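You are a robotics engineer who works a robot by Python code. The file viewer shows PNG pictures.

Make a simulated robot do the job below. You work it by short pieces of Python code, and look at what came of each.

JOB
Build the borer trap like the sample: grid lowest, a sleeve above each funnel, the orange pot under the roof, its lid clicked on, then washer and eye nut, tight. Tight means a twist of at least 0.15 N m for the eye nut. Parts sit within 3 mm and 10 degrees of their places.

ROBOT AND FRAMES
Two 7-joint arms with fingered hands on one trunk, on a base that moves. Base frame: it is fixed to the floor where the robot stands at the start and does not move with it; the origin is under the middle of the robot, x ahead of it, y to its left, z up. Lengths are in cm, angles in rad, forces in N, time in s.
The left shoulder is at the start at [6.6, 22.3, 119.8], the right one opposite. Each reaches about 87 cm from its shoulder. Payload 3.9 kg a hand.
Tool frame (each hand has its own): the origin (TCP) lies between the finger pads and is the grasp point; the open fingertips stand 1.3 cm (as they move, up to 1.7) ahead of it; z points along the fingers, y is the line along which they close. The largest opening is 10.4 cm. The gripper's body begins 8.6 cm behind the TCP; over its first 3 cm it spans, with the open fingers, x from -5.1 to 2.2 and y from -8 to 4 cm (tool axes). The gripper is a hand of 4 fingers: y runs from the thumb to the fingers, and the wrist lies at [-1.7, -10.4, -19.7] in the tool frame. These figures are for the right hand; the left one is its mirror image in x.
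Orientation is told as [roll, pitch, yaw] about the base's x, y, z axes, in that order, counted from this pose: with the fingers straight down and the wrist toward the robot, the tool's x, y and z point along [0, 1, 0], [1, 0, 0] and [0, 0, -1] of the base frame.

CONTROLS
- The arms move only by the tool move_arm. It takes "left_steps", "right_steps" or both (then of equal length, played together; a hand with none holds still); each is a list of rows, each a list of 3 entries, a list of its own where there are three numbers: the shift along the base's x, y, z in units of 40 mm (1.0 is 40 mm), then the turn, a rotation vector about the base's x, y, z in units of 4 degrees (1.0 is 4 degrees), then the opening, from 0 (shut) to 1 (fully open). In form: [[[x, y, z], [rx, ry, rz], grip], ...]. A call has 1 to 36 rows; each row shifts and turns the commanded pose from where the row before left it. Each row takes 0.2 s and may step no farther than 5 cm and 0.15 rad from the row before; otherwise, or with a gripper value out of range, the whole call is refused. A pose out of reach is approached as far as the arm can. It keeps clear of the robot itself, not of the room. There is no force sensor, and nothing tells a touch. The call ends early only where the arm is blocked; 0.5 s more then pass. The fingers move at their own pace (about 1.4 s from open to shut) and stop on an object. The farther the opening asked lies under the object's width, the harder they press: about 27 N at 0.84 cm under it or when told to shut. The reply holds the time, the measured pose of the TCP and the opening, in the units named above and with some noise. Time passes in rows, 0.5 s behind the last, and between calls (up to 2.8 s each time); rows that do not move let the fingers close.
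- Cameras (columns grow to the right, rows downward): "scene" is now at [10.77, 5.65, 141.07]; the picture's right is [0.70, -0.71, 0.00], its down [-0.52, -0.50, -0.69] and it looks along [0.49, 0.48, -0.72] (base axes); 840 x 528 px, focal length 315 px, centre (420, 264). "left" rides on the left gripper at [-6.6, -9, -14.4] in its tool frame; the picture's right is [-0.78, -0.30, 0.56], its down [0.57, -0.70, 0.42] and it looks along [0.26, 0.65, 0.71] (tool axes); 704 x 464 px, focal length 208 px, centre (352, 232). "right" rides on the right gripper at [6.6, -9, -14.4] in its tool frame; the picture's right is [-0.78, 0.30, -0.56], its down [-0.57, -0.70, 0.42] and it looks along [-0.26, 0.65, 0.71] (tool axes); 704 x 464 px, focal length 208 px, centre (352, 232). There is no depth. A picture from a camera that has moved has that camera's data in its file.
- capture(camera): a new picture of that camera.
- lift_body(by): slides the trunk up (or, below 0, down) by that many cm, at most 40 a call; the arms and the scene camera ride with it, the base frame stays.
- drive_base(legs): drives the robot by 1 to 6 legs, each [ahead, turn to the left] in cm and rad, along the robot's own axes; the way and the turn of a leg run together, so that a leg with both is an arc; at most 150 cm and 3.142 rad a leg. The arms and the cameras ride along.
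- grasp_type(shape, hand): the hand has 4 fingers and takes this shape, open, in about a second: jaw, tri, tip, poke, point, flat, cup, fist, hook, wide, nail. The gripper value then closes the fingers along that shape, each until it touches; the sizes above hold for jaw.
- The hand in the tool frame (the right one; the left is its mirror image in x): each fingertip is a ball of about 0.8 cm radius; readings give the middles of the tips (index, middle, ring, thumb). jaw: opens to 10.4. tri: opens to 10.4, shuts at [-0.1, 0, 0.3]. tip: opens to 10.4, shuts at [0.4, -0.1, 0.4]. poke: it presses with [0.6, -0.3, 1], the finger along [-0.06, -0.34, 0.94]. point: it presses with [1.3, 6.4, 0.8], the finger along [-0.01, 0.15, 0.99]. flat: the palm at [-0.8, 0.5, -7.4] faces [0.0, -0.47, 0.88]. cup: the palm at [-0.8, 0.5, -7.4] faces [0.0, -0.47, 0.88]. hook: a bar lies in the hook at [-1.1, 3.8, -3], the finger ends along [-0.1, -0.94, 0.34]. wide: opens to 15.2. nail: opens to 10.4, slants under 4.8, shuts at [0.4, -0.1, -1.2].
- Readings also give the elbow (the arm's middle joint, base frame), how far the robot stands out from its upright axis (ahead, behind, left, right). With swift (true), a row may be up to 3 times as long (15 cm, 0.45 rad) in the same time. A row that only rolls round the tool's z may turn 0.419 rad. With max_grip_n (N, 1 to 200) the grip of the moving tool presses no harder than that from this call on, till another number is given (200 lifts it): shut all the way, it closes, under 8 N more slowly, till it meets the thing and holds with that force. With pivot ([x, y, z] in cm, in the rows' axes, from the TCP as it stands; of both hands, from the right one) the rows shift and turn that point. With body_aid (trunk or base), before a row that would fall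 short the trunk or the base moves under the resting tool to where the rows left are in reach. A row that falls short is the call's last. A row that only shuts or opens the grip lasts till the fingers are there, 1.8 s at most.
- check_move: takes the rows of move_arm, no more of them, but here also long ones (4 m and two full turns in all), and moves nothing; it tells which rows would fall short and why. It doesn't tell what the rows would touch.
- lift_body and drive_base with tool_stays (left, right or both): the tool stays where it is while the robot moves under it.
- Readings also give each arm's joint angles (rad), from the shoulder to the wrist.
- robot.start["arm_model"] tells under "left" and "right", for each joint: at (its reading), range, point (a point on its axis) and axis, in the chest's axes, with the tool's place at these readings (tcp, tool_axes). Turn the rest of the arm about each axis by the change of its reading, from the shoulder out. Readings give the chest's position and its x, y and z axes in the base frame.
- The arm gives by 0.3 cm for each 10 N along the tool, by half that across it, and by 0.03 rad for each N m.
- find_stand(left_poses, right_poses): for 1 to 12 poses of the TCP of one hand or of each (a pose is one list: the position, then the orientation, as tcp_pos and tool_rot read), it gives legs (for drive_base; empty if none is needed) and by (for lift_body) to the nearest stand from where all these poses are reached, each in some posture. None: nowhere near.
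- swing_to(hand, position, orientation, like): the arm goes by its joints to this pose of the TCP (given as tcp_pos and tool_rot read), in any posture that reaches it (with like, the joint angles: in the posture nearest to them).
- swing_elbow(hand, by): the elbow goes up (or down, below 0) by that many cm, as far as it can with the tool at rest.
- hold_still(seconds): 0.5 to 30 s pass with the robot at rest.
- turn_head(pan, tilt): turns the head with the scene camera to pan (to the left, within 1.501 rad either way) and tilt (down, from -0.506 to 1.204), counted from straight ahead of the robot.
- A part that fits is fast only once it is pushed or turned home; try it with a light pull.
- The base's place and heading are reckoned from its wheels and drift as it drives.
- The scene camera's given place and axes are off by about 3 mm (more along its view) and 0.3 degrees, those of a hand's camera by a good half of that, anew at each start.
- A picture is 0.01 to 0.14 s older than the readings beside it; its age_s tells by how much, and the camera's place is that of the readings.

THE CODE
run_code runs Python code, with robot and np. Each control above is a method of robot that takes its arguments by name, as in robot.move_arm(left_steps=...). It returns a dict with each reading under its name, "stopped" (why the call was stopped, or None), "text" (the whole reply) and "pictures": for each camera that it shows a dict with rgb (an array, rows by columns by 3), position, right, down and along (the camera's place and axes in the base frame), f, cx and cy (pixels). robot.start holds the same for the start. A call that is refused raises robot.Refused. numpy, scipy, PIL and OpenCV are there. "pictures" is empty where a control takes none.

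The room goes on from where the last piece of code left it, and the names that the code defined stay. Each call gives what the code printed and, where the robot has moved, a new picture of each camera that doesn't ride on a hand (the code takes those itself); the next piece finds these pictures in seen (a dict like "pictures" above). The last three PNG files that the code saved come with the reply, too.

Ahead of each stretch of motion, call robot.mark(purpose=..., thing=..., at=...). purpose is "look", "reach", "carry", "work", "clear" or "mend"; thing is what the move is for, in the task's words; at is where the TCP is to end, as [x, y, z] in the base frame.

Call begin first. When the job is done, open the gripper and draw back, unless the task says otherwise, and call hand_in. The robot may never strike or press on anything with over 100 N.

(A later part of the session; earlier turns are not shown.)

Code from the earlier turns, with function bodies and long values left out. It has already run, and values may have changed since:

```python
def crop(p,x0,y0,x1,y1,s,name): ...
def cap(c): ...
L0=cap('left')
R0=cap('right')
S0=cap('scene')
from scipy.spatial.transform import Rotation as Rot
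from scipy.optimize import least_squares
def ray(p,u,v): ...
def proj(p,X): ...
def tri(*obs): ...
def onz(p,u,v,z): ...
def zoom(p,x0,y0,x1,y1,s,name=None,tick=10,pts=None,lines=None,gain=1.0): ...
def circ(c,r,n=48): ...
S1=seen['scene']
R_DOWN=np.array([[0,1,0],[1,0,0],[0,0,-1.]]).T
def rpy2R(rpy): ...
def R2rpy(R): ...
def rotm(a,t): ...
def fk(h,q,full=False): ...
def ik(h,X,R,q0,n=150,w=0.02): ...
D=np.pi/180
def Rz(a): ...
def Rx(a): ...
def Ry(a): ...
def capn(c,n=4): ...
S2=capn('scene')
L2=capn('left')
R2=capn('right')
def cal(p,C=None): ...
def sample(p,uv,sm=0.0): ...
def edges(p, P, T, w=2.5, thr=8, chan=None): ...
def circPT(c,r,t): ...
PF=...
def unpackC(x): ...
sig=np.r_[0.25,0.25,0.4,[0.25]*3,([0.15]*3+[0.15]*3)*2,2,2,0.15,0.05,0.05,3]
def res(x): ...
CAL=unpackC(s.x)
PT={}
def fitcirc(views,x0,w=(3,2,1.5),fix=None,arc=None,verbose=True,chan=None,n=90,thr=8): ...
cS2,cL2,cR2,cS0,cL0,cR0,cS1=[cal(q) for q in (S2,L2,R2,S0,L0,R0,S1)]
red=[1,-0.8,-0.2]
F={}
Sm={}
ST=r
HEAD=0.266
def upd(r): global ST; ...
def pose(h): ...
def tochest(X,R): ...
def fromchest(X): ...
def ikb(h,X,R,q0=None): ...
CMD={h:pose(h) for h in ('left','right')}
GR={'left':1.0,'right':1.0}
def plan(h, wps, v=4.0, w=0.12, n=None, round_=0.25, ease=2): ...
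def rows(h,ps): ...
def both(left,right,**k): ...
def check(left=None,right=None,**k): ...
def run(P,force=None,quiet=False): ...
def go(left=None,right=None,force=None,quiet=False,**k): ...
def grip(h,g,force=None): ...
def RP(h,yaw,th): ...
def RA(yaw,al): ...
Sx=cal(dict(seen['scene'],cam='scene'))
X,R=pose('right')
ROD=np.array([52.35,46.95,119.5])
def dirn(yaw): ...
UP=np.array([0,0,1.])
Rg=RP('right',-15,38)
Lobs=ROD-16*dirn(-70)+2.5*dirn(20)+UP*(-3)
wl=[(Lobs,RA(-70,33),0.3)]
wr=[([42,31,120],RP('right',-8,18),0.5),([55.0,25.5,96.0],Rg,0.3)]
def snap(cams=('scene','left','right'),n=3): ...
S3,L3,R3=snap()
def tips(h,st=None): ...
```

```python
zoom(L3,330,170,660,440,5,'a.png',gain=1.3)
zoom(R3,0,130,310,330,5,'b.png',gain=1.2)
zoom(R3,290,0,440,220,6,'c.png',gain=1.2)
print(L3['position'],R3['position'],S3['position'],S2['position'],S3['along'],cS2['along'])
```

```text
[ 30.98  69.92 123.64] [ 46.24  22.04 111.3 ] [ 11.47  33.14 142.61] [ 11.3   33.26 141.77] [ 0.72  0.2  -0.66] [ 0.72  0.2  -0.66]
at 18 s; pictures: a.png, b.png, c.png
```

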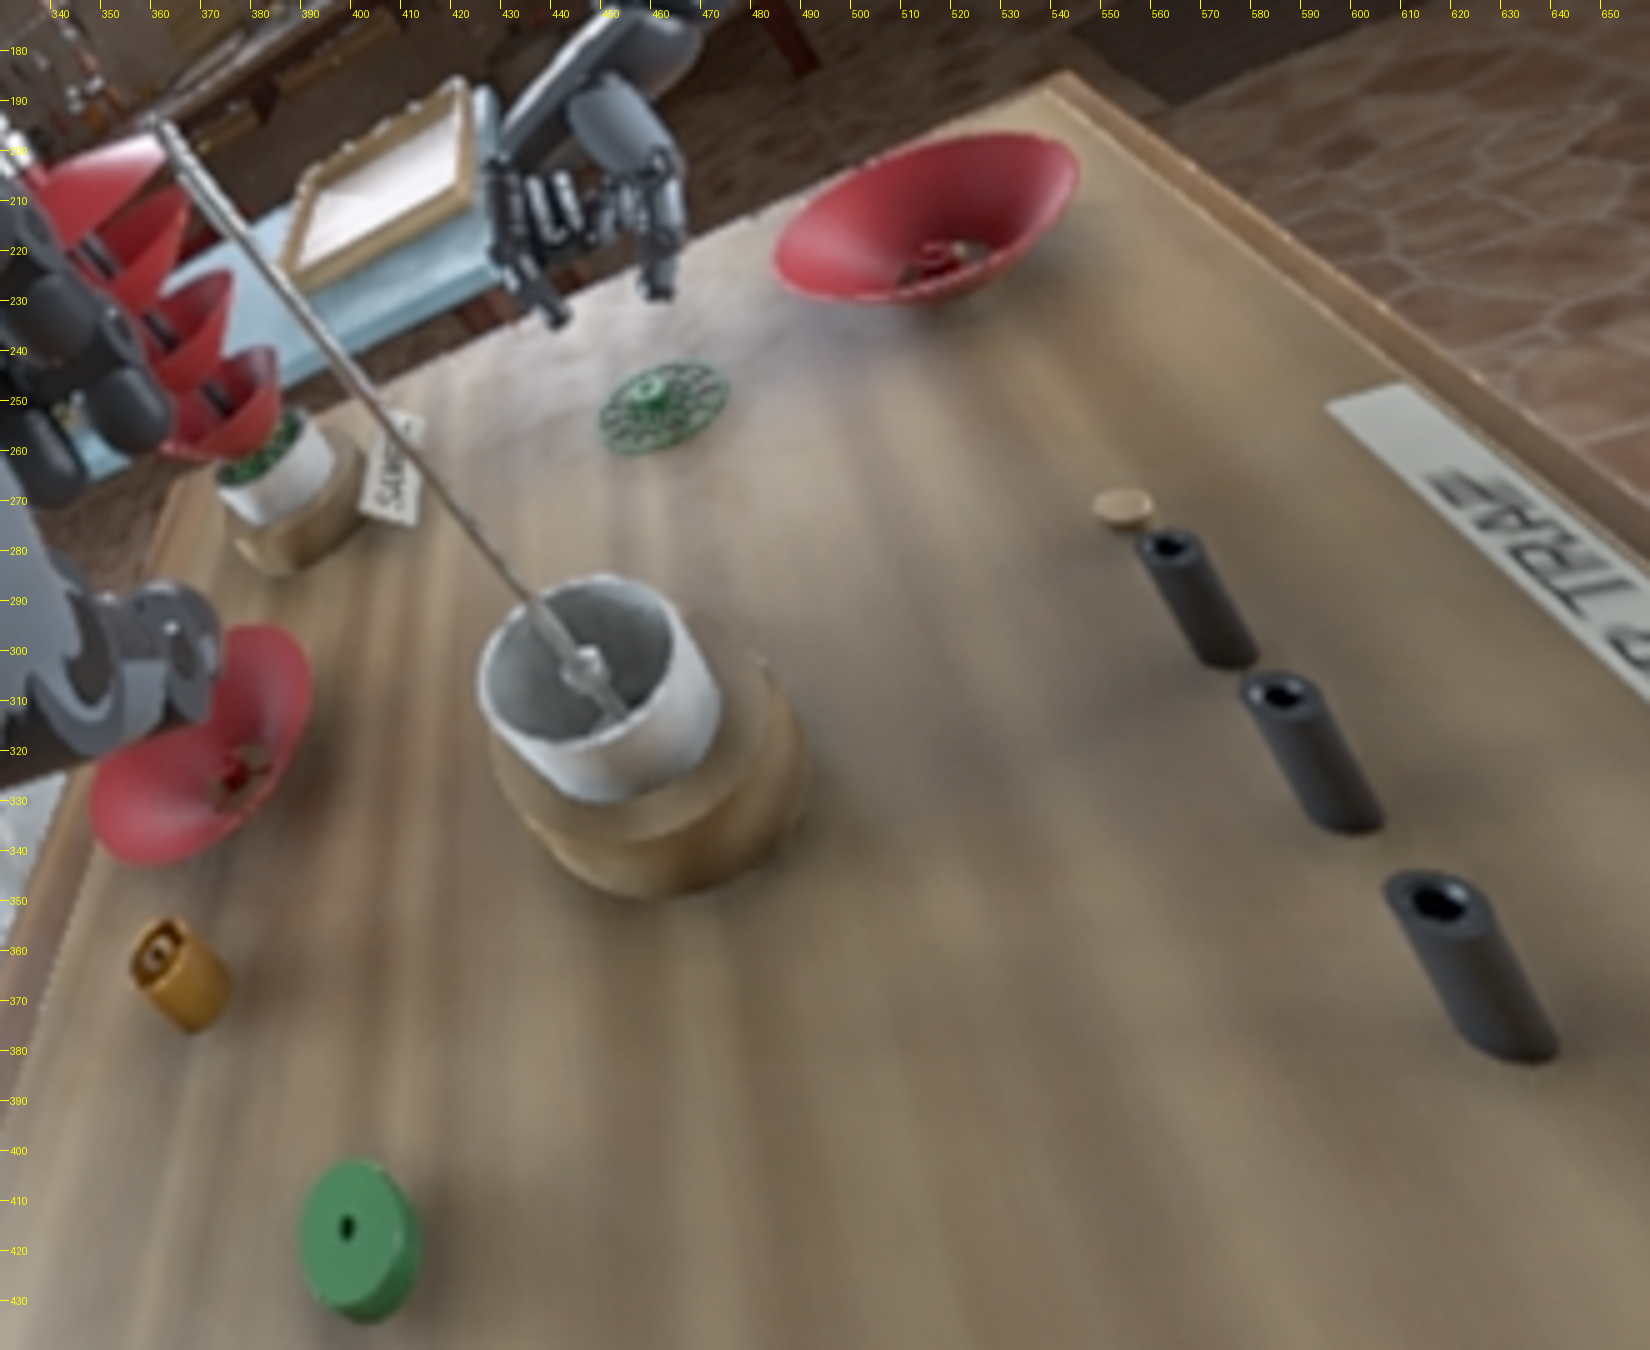

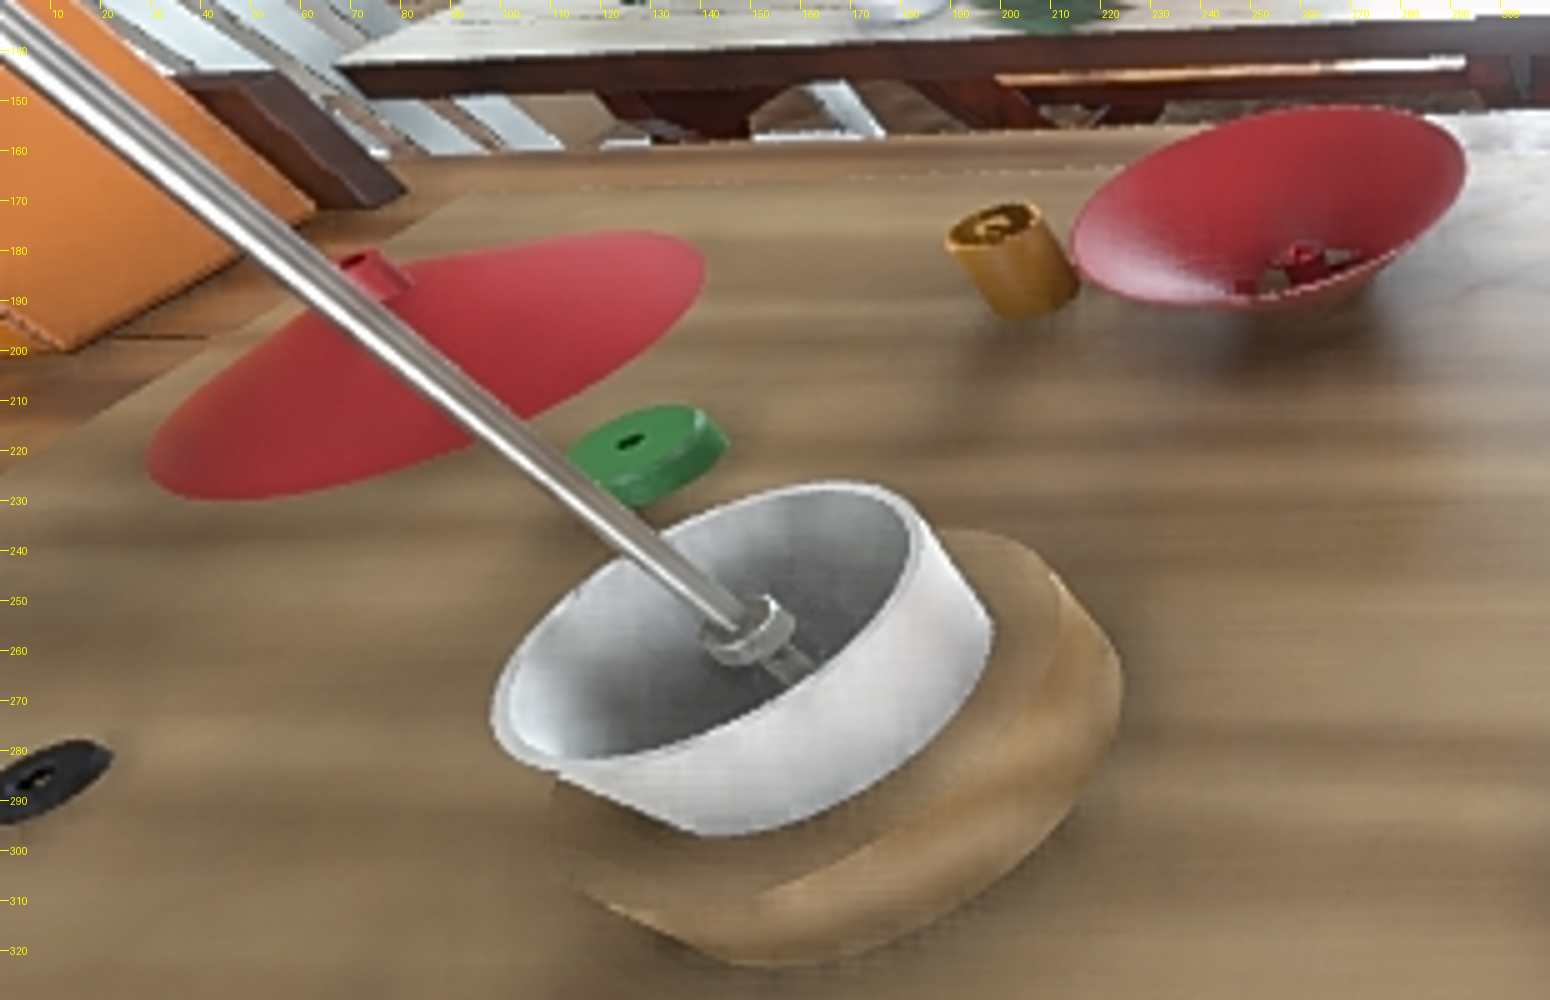

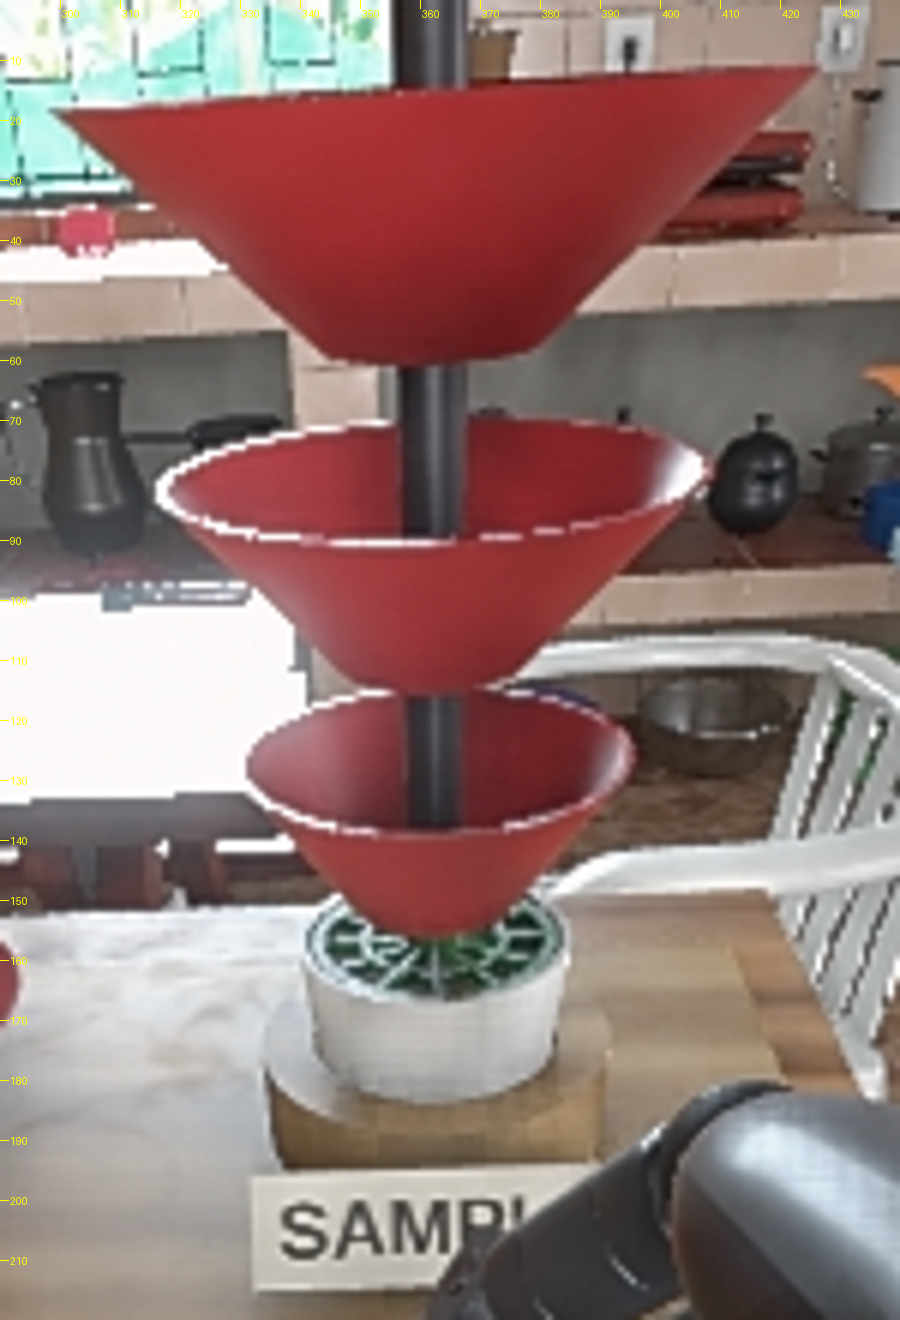

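```python
add={'nearhub':[(L3,517,220.7)],'farhub':[(L3,376,324),(R3,260,180)],'roofhub':[(R3,70.8,182.2)],'lid':[(L3,399.4,415.5),(R3,125.8,218.2)],
'washer':[(R3,7,285.6)],'grid':[(L3,459.3,247.3)],'pot':[(L3,361.6,361),(R3,198.8,175.3)],'collar':[(L3,446.3,302.8),(R3,148,254.8)],'rodtop':[(L3,362,194.8)],
'sl1':[(L3,617.7,350.7)],'sl2':[(L3,585.8,308.8)],'sl3':[(L3,563.5,279.3)],'cFR':[(L3,539,187.3)]}
for k,v in add.items(): PF[k]+=v
CV={'small':[S2,L2,R2,S0],'near':[S2,R2,S0,L0,R0,L3,R3],'far':[S2,L2,R2,S0,L0,R0,R3],'roof':[S2,L2,R2,S0]}
def BA(extra=False,edge=True,iters=2):
    global CAL
    keys=list(PF);ck=list(CV) if edge else []
    x=np.r_[np.concatenate([CAL[k] for k in ('scene','left','right','drift')]),np.concatenate([PT[k] for k in keys]),np.concatenate([F[k] for k in ck]) if ck else [],np.zeros(6)]
    n0=24+3*len(keys);t=np.linspace(0,2*np.pi,48,endpoint=False)
    def pj(p,X,ex):
        uv=proj(p,X)
        if extra:
            i=['scene','left','right'].index(p['cam']);c=np.array([p['cx'],p['cy']]);d=(uv-c)/p['f']
            uv=c+p['f']*d*(1+ex[2*i]*0.01+ex[2*i+1]*0.01*(d*d).sum(-1,keepdims=True))
        return uv
    for it in range(iters):
        C=unpackC(x);obs=[]
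        for j,k in enumerate(ck):
            z=x[n0+4*j:n0+4*j+4]
            for p in CV[k]:
                m,nn,ok=edges(cal(p,C),*circPT(z[:3],z[3],t),2.5,chan=red,thr=8);obs.append((j,p,t[ok],m[ok],nn[ok]))
        def res(x):
            C=unpackC(x);out=[x[:24]/sig,x[-6:]/3];cache={};ex=x[-6:]
            def cc(p):
                if id(p) not in cache: cache[id(p)]=cal(p,C)
                return cache[id(p)]
            for i,k in enumerate(keys):
                X=x[24+3*i:27+3*i]
                for p,u,v in PF[k]: out.append((pj(cc(p),X,ex)-[u,v])/0.4)
            for j,p,tt,m,nn in obs:
                z=x[n0+4*j:n0+4*j+4];out.append(((pj(cc(p),circPT(z[:3],z[3],tt)[0],ex)-m)*nn).sum(1)/0.8)
            return np.concatenate(out)
        s=least_squares(res,x,loss='soft_l1',max_nfev=25);x=s.x
    C=unpackC(x);print(C,x[-6:],s.cost)
    P_={k:x[24+3*i:27+3*i] for i,k in enumerate(keys)};F_={k:x[n0+4*j:n0+4*j+4] for j,k in enumerate(ck)}
    for k in keys: print(k,P_[k],np.array([pj(cal(p,C),P_[k],x[-6:])-[u,v] for p,u,v in PF[k]]).ravel().round(1))
    print(F_)
    return C,P_,F_
o1=BA(False,False,1)
o2=BA(True,False,1)
```

```text
{'scene': array([-0.08, -0.43, -0.5 ,  0.07, -0.29, -0.48]), 'left': array([-0.33,  0.01,  0.41, -0.02,  0.15, -0.21]), 'right': array([-0.03,  0.14,  0.03, -0.01,  0.08,  0.23]), 'drift': array([ 0.45,  0.58,  0.01, -0.01, -0.03, -0.42])} [-0.  0. -0.  0. -0.  0.] 82.13412928309266
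smallhub [31.1  70.23 90.59] [ 0.1  0.8 -0.1 -1.3 -0.2 -0.  -0.2 -0. ]
nearhub [43.66 21.17 90.66] [-0.2  0.5  0.1  0.2 -0.4 -0.5  0.9  0.1  0.6 -0.9 -0.3  0.2]
farhub [73.19 49.48 90.27] [-0.3  0.6 -0.2 -0.5  0.2  0.3 -1.2 -0.6  0.1  0.2]
roofhub [61.16 79.12 92.67] [ 0.  -0.1  0.  -1.3 -0.4 -0.4  0.4 -0.1 -0.   0.7]
lid [58.42 64.36 90.26] [ 0.2 -0.1  0.7  0.  -0.1 -0.1  0.1 -0.   0.1 -0.2  0.  -0.  -0.1  0.3 -0.1  0. ]
washer [45.47 68.05 89.42] [ 0.1 -0.1 -0.2 -0.4 -0.2 -0.   0.1 -0.4  0.   0.6]
grid [55.72 26.67 90.78] [ 0.1  0.  -0.8 -0.2  0.7  0.1  0.5 -0.5  0.   0.2]
pot [69.5 59.2 92.1] [ 0.3 -0.1 -0.6  0.3 -0.4  0.2  0.1  0.1  0.1 -0.3  0.1  0.2  0.1 -0.4 -0.1 -0. ]
collar [52.29 47.01 94.73] [ 0.2 -0.1  0.1 -0.9 -0.3 -0.2 -0.2 -1.4  0.8  0.2  0.  -0.1  0.4  0.7  0.1 -0. ]
rodtop [ 52.3   47.1  119.41] [ 0.3  0.3  0.4 -0.8 -0.1  0.8  0.   0.4 -0.   0.  -0.9 -0.4]
sl1 [34.01 51.82 93.71] [-0.2  0.5 -0.6 -0.5 -0.6  1.   0.  -0.   0.5  1.1 -0.5 -0.1]
sl2 [35.51 47.03 93.78] [ 0.1  0.1 -0.4 -0.8 -0.5  0.4  0.  -0.1  0.5  0.2 -0.1  0. ]
sl3 [36.96 42.34 93.89] [-0.5 -0.2 -0.3  0.3 -0.2 -0.5  0.2  0.7  0.8 -0.1 -0.  -0.1]
cFL [18.05 76.1  88.77] [-0.4  0.8 -0.1 -0.5  0.2  0.1  0.1 -0.3]
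cFR [39.57  7.53 89.15] [-0.6  0.7 -0.1 -0.4  0.2  0.7  0.5 -0.7  0.8 -0.9  0.3  1.8]
{}
{'scene': array([-0.08, -0.3 , -0.31,  0.22, -0.31, -0.52]), 'left': array([-0.39,  0.04,  0.43,  0.03,  0.11, -0.2 ]), 'right': array([0.  , 0.11, 0.08, 0.04, 0.1 , 0.22]), 'drift': array([ 0.46,  0.55, -0.01, -0.01, -0.03, -0.44])} [-0.04 -0.82 -0.45  0.19 -0.45  0.03] 74.73440555510436
smallhub [31.09 70.25 90.63] [-0.1  0.7 -0.1 -1.4 -0.   0.  -0.1 -0. ]
nearhub [43.66 21.2  90.72] [-0.   0.7 -0.   0.1 -0.4 -0.5  0.8  0.2  0.4 -1.  -0.4  0.1]
farhub [73.26 49.55 90.31] [-0.3  0.6 -0.1 -0.5  0.2  0.3 -1.3 -0.7  0.1  0.2]
roofhub [61.17 79.14 92.74] [-0.1 -0.1 -0.1 -1.1 -0.1 -0.1  0.4 -0.  -0.1  0.7]
lid [58.45 64.41 90.3 ] [ 0.  -0.1  0.4  0.2  0.  -0.   0.1 -0.   0.  -0.2 -0.  -0.1 -0.   0.1 -0.  -0. ]
washer [45.49 68.07 89.44] [ 0.  -0.  -0.4 -0.4  0.1  0.1  0.1 -0.3  0.   0.6]
grid [55.72 26.7  90.83] [ 0.2  0.2 -0.8 -0.2  0.3  0.3  0.5 -0.6 -0.1  0.1]
pot [69.53 59.24 92.17] [ 0.2 -0.1 -0.9  0.5 -0.4  0.3  0.1  0.   0.2 -0.3  0.   0.3  0.1 -0.8 -0.1 -0. ]
collar [52.33 47.04 94.74] [ 0.1  0.   0.1 -0.9 -0.3 -0.2 -0.2 -1.5  0.6  0.2  0.1 -0.1  0.3  0.6  0.1 -0.1]
rodtop [ 52.34  47.1  119.41] [ 0.5 -0.1  0.2 -0.6  0.   0.7  0.2  0.5 -0.1  0.1 -0.6 -0.1]
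sl1 [34.07 51.83 93.7 ] [-0.2  0.5 -0.5 -0.8 -0.2  0.7  0.1 -0.   0.4  0.7 -0.3 -0. ]
sl2 [35.56 47.05 93.76] [-0.   0.2 -0.1 -1.1 -0.3  0.2 -0.  -0.1  0.3 -0.1 -0.1  0.2]
sl3 [37.   42.35 93.89] [-0.4 -0.  -0.2  0.1 -0.3 -0.5  0.1  0.5  0.8 -0.1  0.  -0.2]
cFL [18.03 76.15 88.74] [ 0.1  0.1 -0.2 -0.4 -0.2  0.2  0.1 -0.1]
cFR [39.6   7.55 89.12] [-0.9  0.3 -0.  -0.3  0.4  0.7  0.4 -0.9  0.4 -1.   0.2  2.1]
{}
at 18 s; pictures: none, as the robot has not moved
```

```python
CAL,PT,F_=BA(False,True,2);F.update(F_)
cS2,cL2,cR2,cS0,cL0,cR0,cS1,S3,L3,R3=[cal(q) for q in (S2,L2,R2,S0,L0,R0,S1,S3,L3,R3)]
Sm['f1']=fitcirc([cS2,cS0,cR0,cL0,R3],Sm['f1'],w=(3,2,1.5),arc=(-100,100))
Sm['f2']=fitcirc([cS2,cS0,cR0,cL0,R3],Sm['f2'],w=(3,2,1.5),arc=(-100,100))
sx,sy=Sm['f1'][:2]
for u,v in [(361,14.7),(362,60.5),(362,115.3),(362,156)]:
    o,d=ray(R3,u,v)
    for rr in (2.1,6.75):
        t=(np.linalg.norm(o[:2]-[sx,sy])-rr)/np.linalg.norm(d[:2]);print(v,rr,(o+t*d)[2])
F['grid']=fitcirc([cS2,cS0,cL0,cR0,R3,L3],F['grid'],w=(2,1.5),chan=[-1,1,0],thr=4)
ls=[]
for k in ('sl1','sl2','sl3'):
    for z in (89,PT[k][2]): ls.append(circ([*PT[k][:2],z],0.75))
g=PT['grid'];ls+=[circ(g,0.8),circ([*g[:2],89.0],3.3)]
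zoom(L3,430,220,660,400,6,'a.png',gain=1.3,lines=ls)
zoom(cS2,480,305,535,345,20,'b.png',gain=1.3,lines=ls)
zoom(cR0,185,220,235,260,20,'c.png',gain=1.3)
```

```text
{'scene': array([-0.15, -0.3 , -0.44,  0.19, -0.27, -0.53]), 'left': array([-0.38,  0.04,  0.35,  0.01,  0.12, -0.15]), 'right': array([-0.01,  0.08, -0.01,  0.03,  0.06,  0.19]), 'drift': array([ 0.53,  0.49,  0.02, -0.02, -0.03, -0.37])} [ 0. -0. -0.  0. -0.  0.] 180.42094280078945
smallhub [31.11 70.27 90.6 ] [-0.1  0.7 -0.1 -1.6  0.1  0.  -0.   0. ]
nearhub [43.72 21.21 90.65] [-0.   0.4  0.   0.2 -0.4 -0.5  0.7  0.2  0.4 -0.8 -0.4  0.3]
farhub [73.24 49.55 90.31] [-0.3  0.4 -0.2 -0.4  0.3  0.3 -1.2 -0.6  0.1  0.2]
roofhub [61.14 79.15 92.72] [-0.1 -0.2  0.  -1.3 -0.3 -0.2  0.4 -0.1 -0.   0.9]
lid [58.44 64.43 90.3 ] [ 0.1 -0.3  0.5 -0.  -0.1 -0.   0.1 -0.1  0.1 -0.1  0.1 -0.1  0.1  0.3 -0.   0. ]
washer [45.46 68.08 89.46] [ 0.  -0.2 -0.2 -0.5 -0.1  0.1  0.  -0.4  0.1  0.7]
grid [55.77 26.72 90.78] [ 0.2 -0.  -0.8 -0.2  0.6  0.2  0.4 -0.4 -0.   0.2]
pot [69.53 59.27 92.15] [ 0.3 -0.2 -1.   0.3 -0.4  0.2  0.1  0.   0.2 -0.3  0.1  0.2  0.2 -0.4 -0.1  0. ]
collar [52.31 47.04 94.78] [ 0.3 -0.2 -0.1 -1.2 -0.2 -0.  -0.2 -1.5  0.9  0.2 -0.  -0.   0.5  0.4  0.1 -0. ]
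rodtop [ 52.32  47.16 119.43] [ 0.5 -0.2  0.3 -0.7 -0.1  0.6 -0.   0.7 -0.1  0.3 -0.9 -0.2]
sl1 [34.03 51.86 93.66] [-0.2  0.5 -1.3 -0.6 -0.6  1.  -0.   0.   0.7  1.1 -0.5 -0.1]
sl2 [35.53 47.06 93.75] [ 0.1  0.1 -1.  -1.  -0.5  0.5 -0.  -0.   0.6  0.2 -0.1 -0.1]
sl3 [36.99 42.39 93.86] [-0.4 -0.3 -0.3  0.3 -0.3 -0.5  0.2  0.7  0.8  0.  -0.1 -0.1]
cFL [18.03 76.16 88.7 ] [-1.1  1.1 -0.1 -0.5  0.4  0.1 -0.1 -0.2]
cFR [39.61  7.56 89.18] [-0.6  0.9 -0.  -0.3  0.1  0.6  0.2 -0.4  1.3 -0.8  0.2  1.7]
{'small': array([31.  , 70.36, 92.61,  4.81]), 'near': array([43.69, 21.15, 92.92,  5.79]), 'far': array([73.02, 49.45, 92.78,  6.77]), 'roof': array([61.14, 79.16, 88.98,  7.97])}
[77.66 30.88 99.9   4.8 ] n 418 mad 0.41
[ 77.62  30.95 105.52   5.74] n 428 mad 0.39
14.7 2.1 111.12709732427146
14.7 6.75 111.16611611053646
60.5 2.1 107.51311884542213
60.5 6.75 108.10329328575631
115.3 2.1 101.80740525763612
115.3 6.75 103.26773881009895
156 2.1 96.08601613541255
156 6.75 98.41889942282769
[55.88 26.68 89.41  3.42] n 513 mad 0.25
at 18 s; pictures: a.png, b.png, c.png
```

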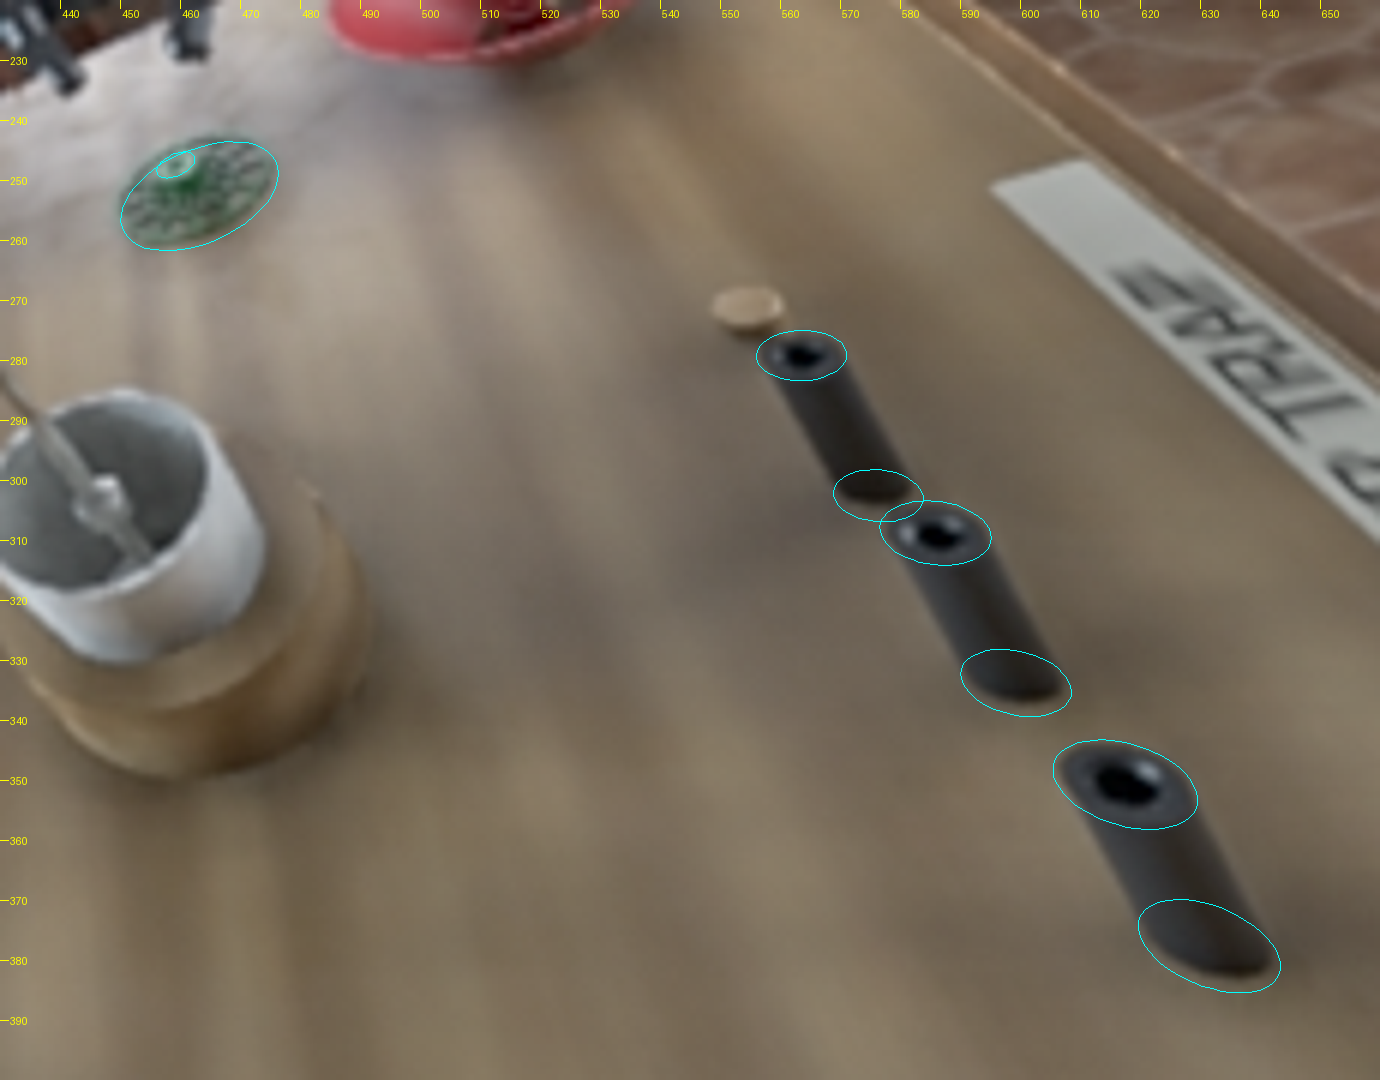

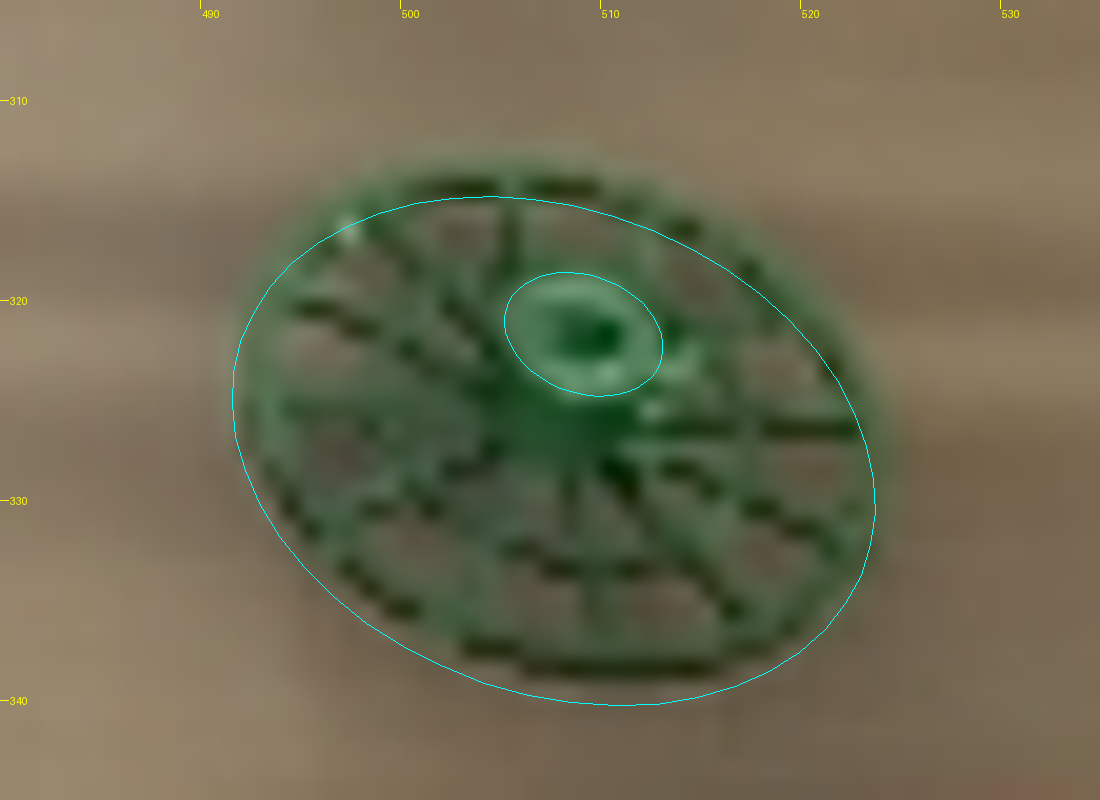

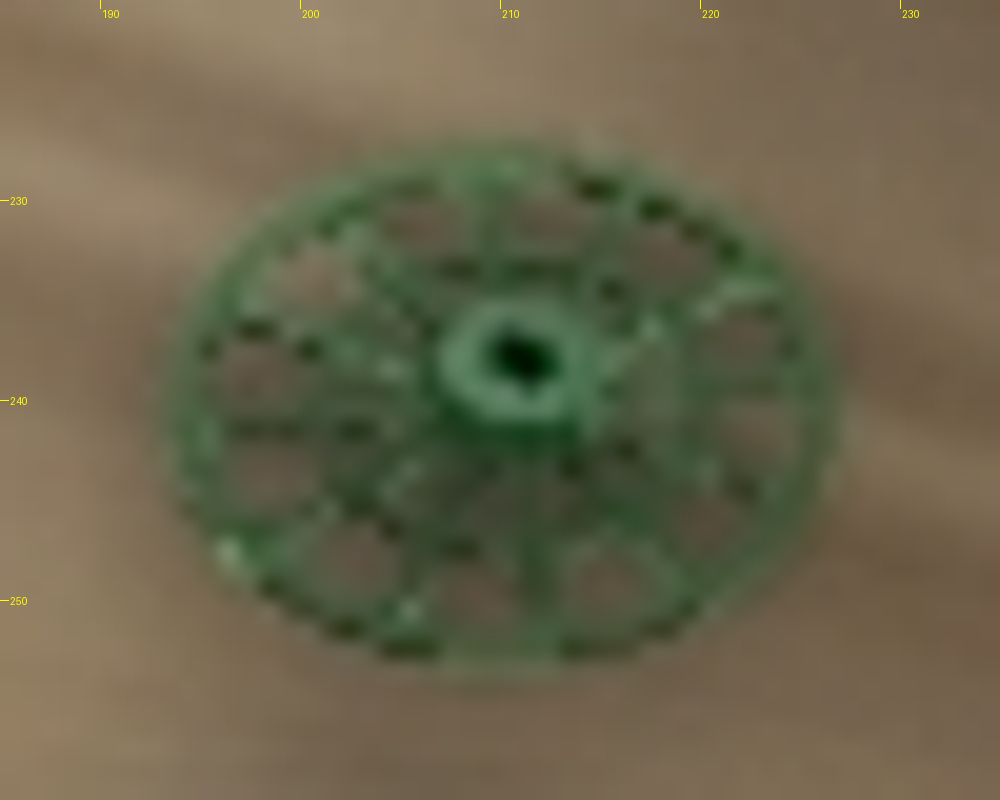

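```python
gfit=fitcirc([R3],[55.85,26.7,89.5,3.4],w=(2,1.5),chan=[-1,1,0],thr=4,fix=[2])
def sync():
    for h in CMD: CMD[h]=pose(h)
def pinchR(h,az,th,l=(0.82,3.05,0.2)):
    s=1 if h=='right' else -1
    l=np.array(l,float)*[s,1,1];l/=np.linalg.norm(l)
    v=np.array([s*np.sin(th*D),0,-np.cos(th*D)]);v-=l*(v@l);v/=np.linalg.norm(v)
    Tm=np.stack([l,v,np.cross(l,v)],1);d=dirn(az);W=np.stack([d,UP,np.cross(d,UP)],1)
    return W@Tm.T
PM={'right':np.array([0.41,0,0.32]),'left':np.array([-0.41,0,0.32])}
Rg=pinchR('right',-1,38);G=np.array([gfit[0],gfit[1],90.5])
print(R2rpy(Rg),G-Rg@PM['right'])
sync()
robot.mark(purpose="reach",thing="grid",at=list(G-Rg@PM['right']))
r=go(right=[(G-Rg@PM['right']+UP*2.5,Rg,0.28),(G-Rg@PM['right'],Rg,0.26)],v=1.6)
S4,L4,R4=snap()
print(tips('right'))
zoom(R4,280,210,410,340,9,'c.png',gain=1.3,pts=list(tips('right')[[0,3]]))
zoom(L4,420,190,510,280,12,'b.png',gain=1.3)
zoom(S4,470,270,570,360,11,'a.png',gain=1.3)
```

```text
[55.78 26.67 89.5   3.33] n 64 mad 0.02
[0.64 0.11 0.  ] [55.78 26.15 90.51]
right X [55.7  26.3  90.66] err [-0.08  0.15  0.15] rot err deg [-0.01 -0.26  0.06] w 2.93 
 tips [[0.87, 2.12, 0.44], [-1.09, -0.26, -4.47], [-3.02, -0.67, -5.34], [-0.03, -2.14, 0.3]] q [0.848, 1.501, -1.182, 1.915, -1.941, 0.424, -1.791] elbow [29.78, -12.8, 120.94]
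[[57.82 27.26 90.61]
 [55.75 22.77 93.62]
 [55.29 20.7  93.22]
 [53.54 26.45 90.62]]
at 20 s; pictures: scene, c.png, b.png, a.png
```

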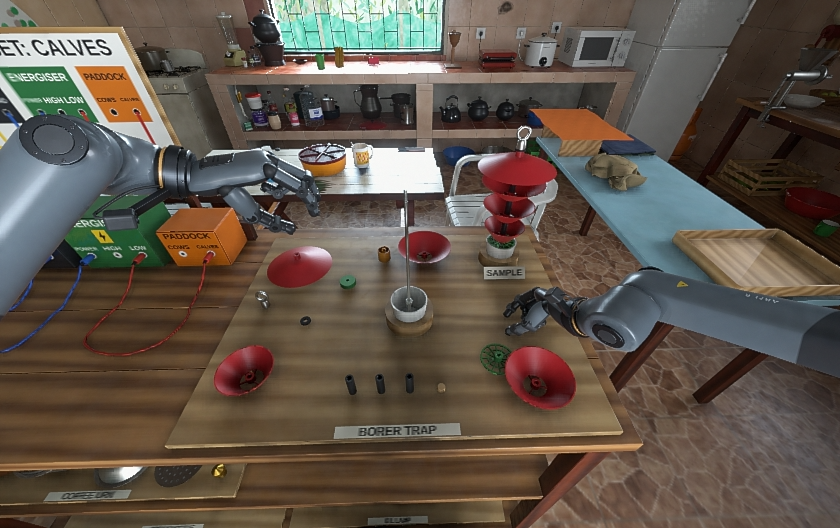

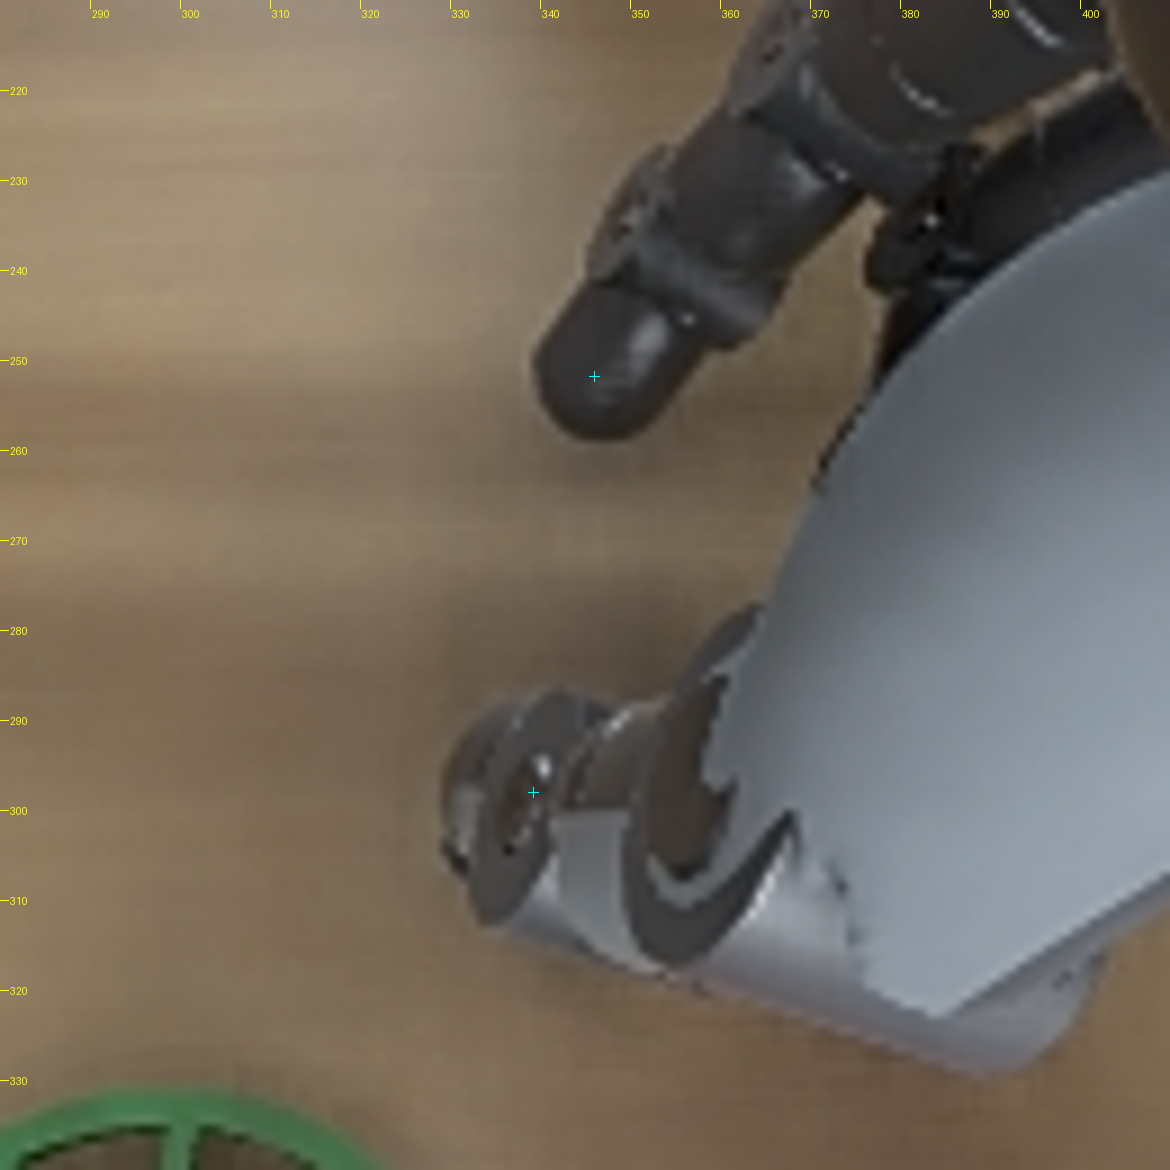

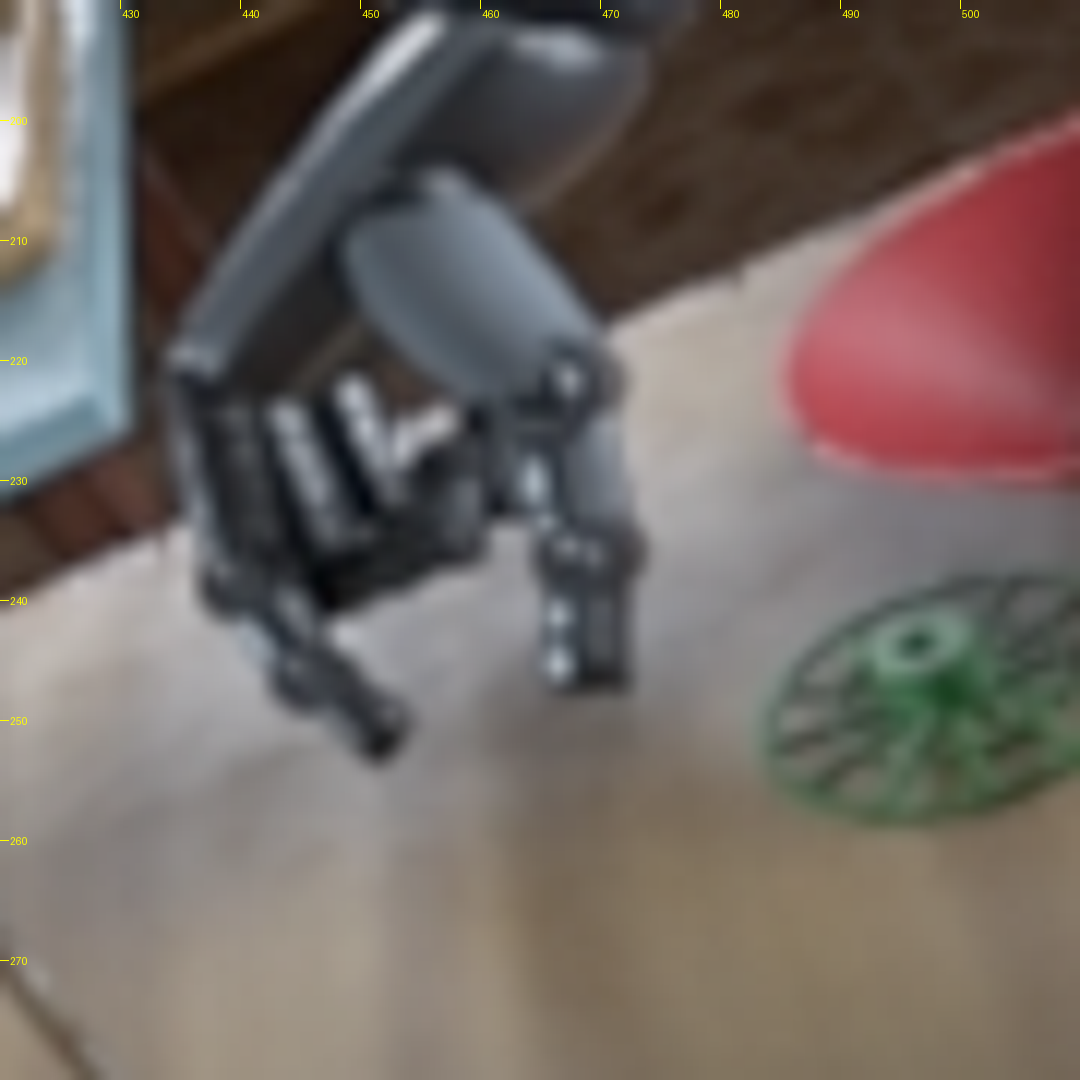

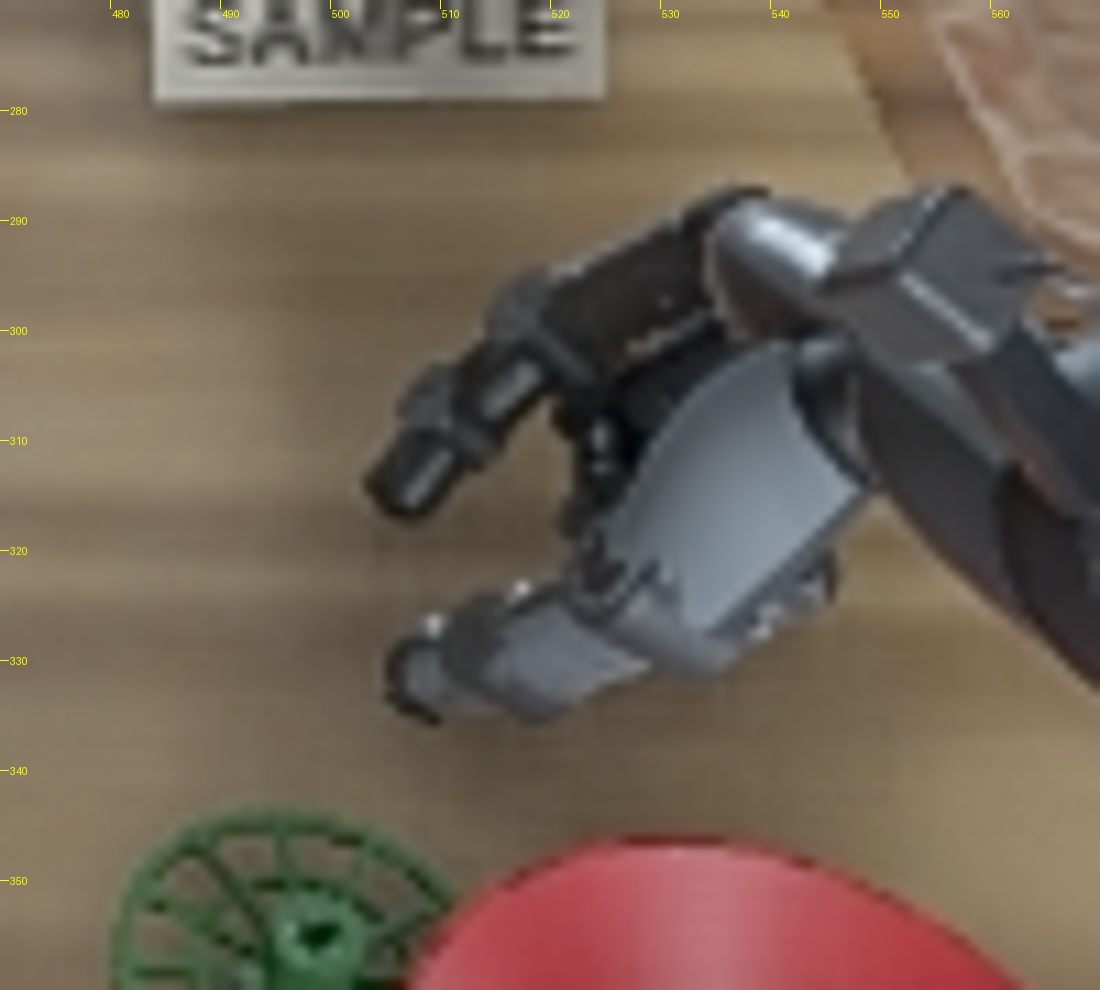

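```python
X,e=tri((S4,498.7,355),(L4,496.5,243.5));print(X,e)
g2=fitcirc([S4,L4,R4],[X[0],X[1],89.5,3.35],w=(3,2,1.5),chan=[-1,1,0],thr=4)
g2r=fitcirc([R4],[g2[0],g2[1],89.5,3.33],w=(3,2,1.5),chan=[-1,1,0],thr=4,fix=[2])
n2=fitcirc([S4,L4,R4],F['near'],chan=red)
n3=fitcirc([S3,L3,R3],F['near'],chan=red)
zoom(R4,200,210,460,464,5,'a.png',gain=1.3,lines=[circ(g2r[:3],g2r[3]),circ(n2[:3],n2[3])])
zoom(R4,255,325,345,415,13,'b.png',gain=1.3)
```

```text
[47.32 28.05 90.79] [array([ 0. , -0.1]), array([0.1, 0. ])]
[47.36 27.99 89.34  3.35] n 198 mad 0.14
[47.37 27.95 89.5   3.32] n 66 mad 0.12
[43.7  21.1  92.91  5.79] n 199 mad 0.14
[43.67 21.15 92.97  5.8 ] n 212 mad 0.13
at 20 s; pictures: a.png, b.png
```

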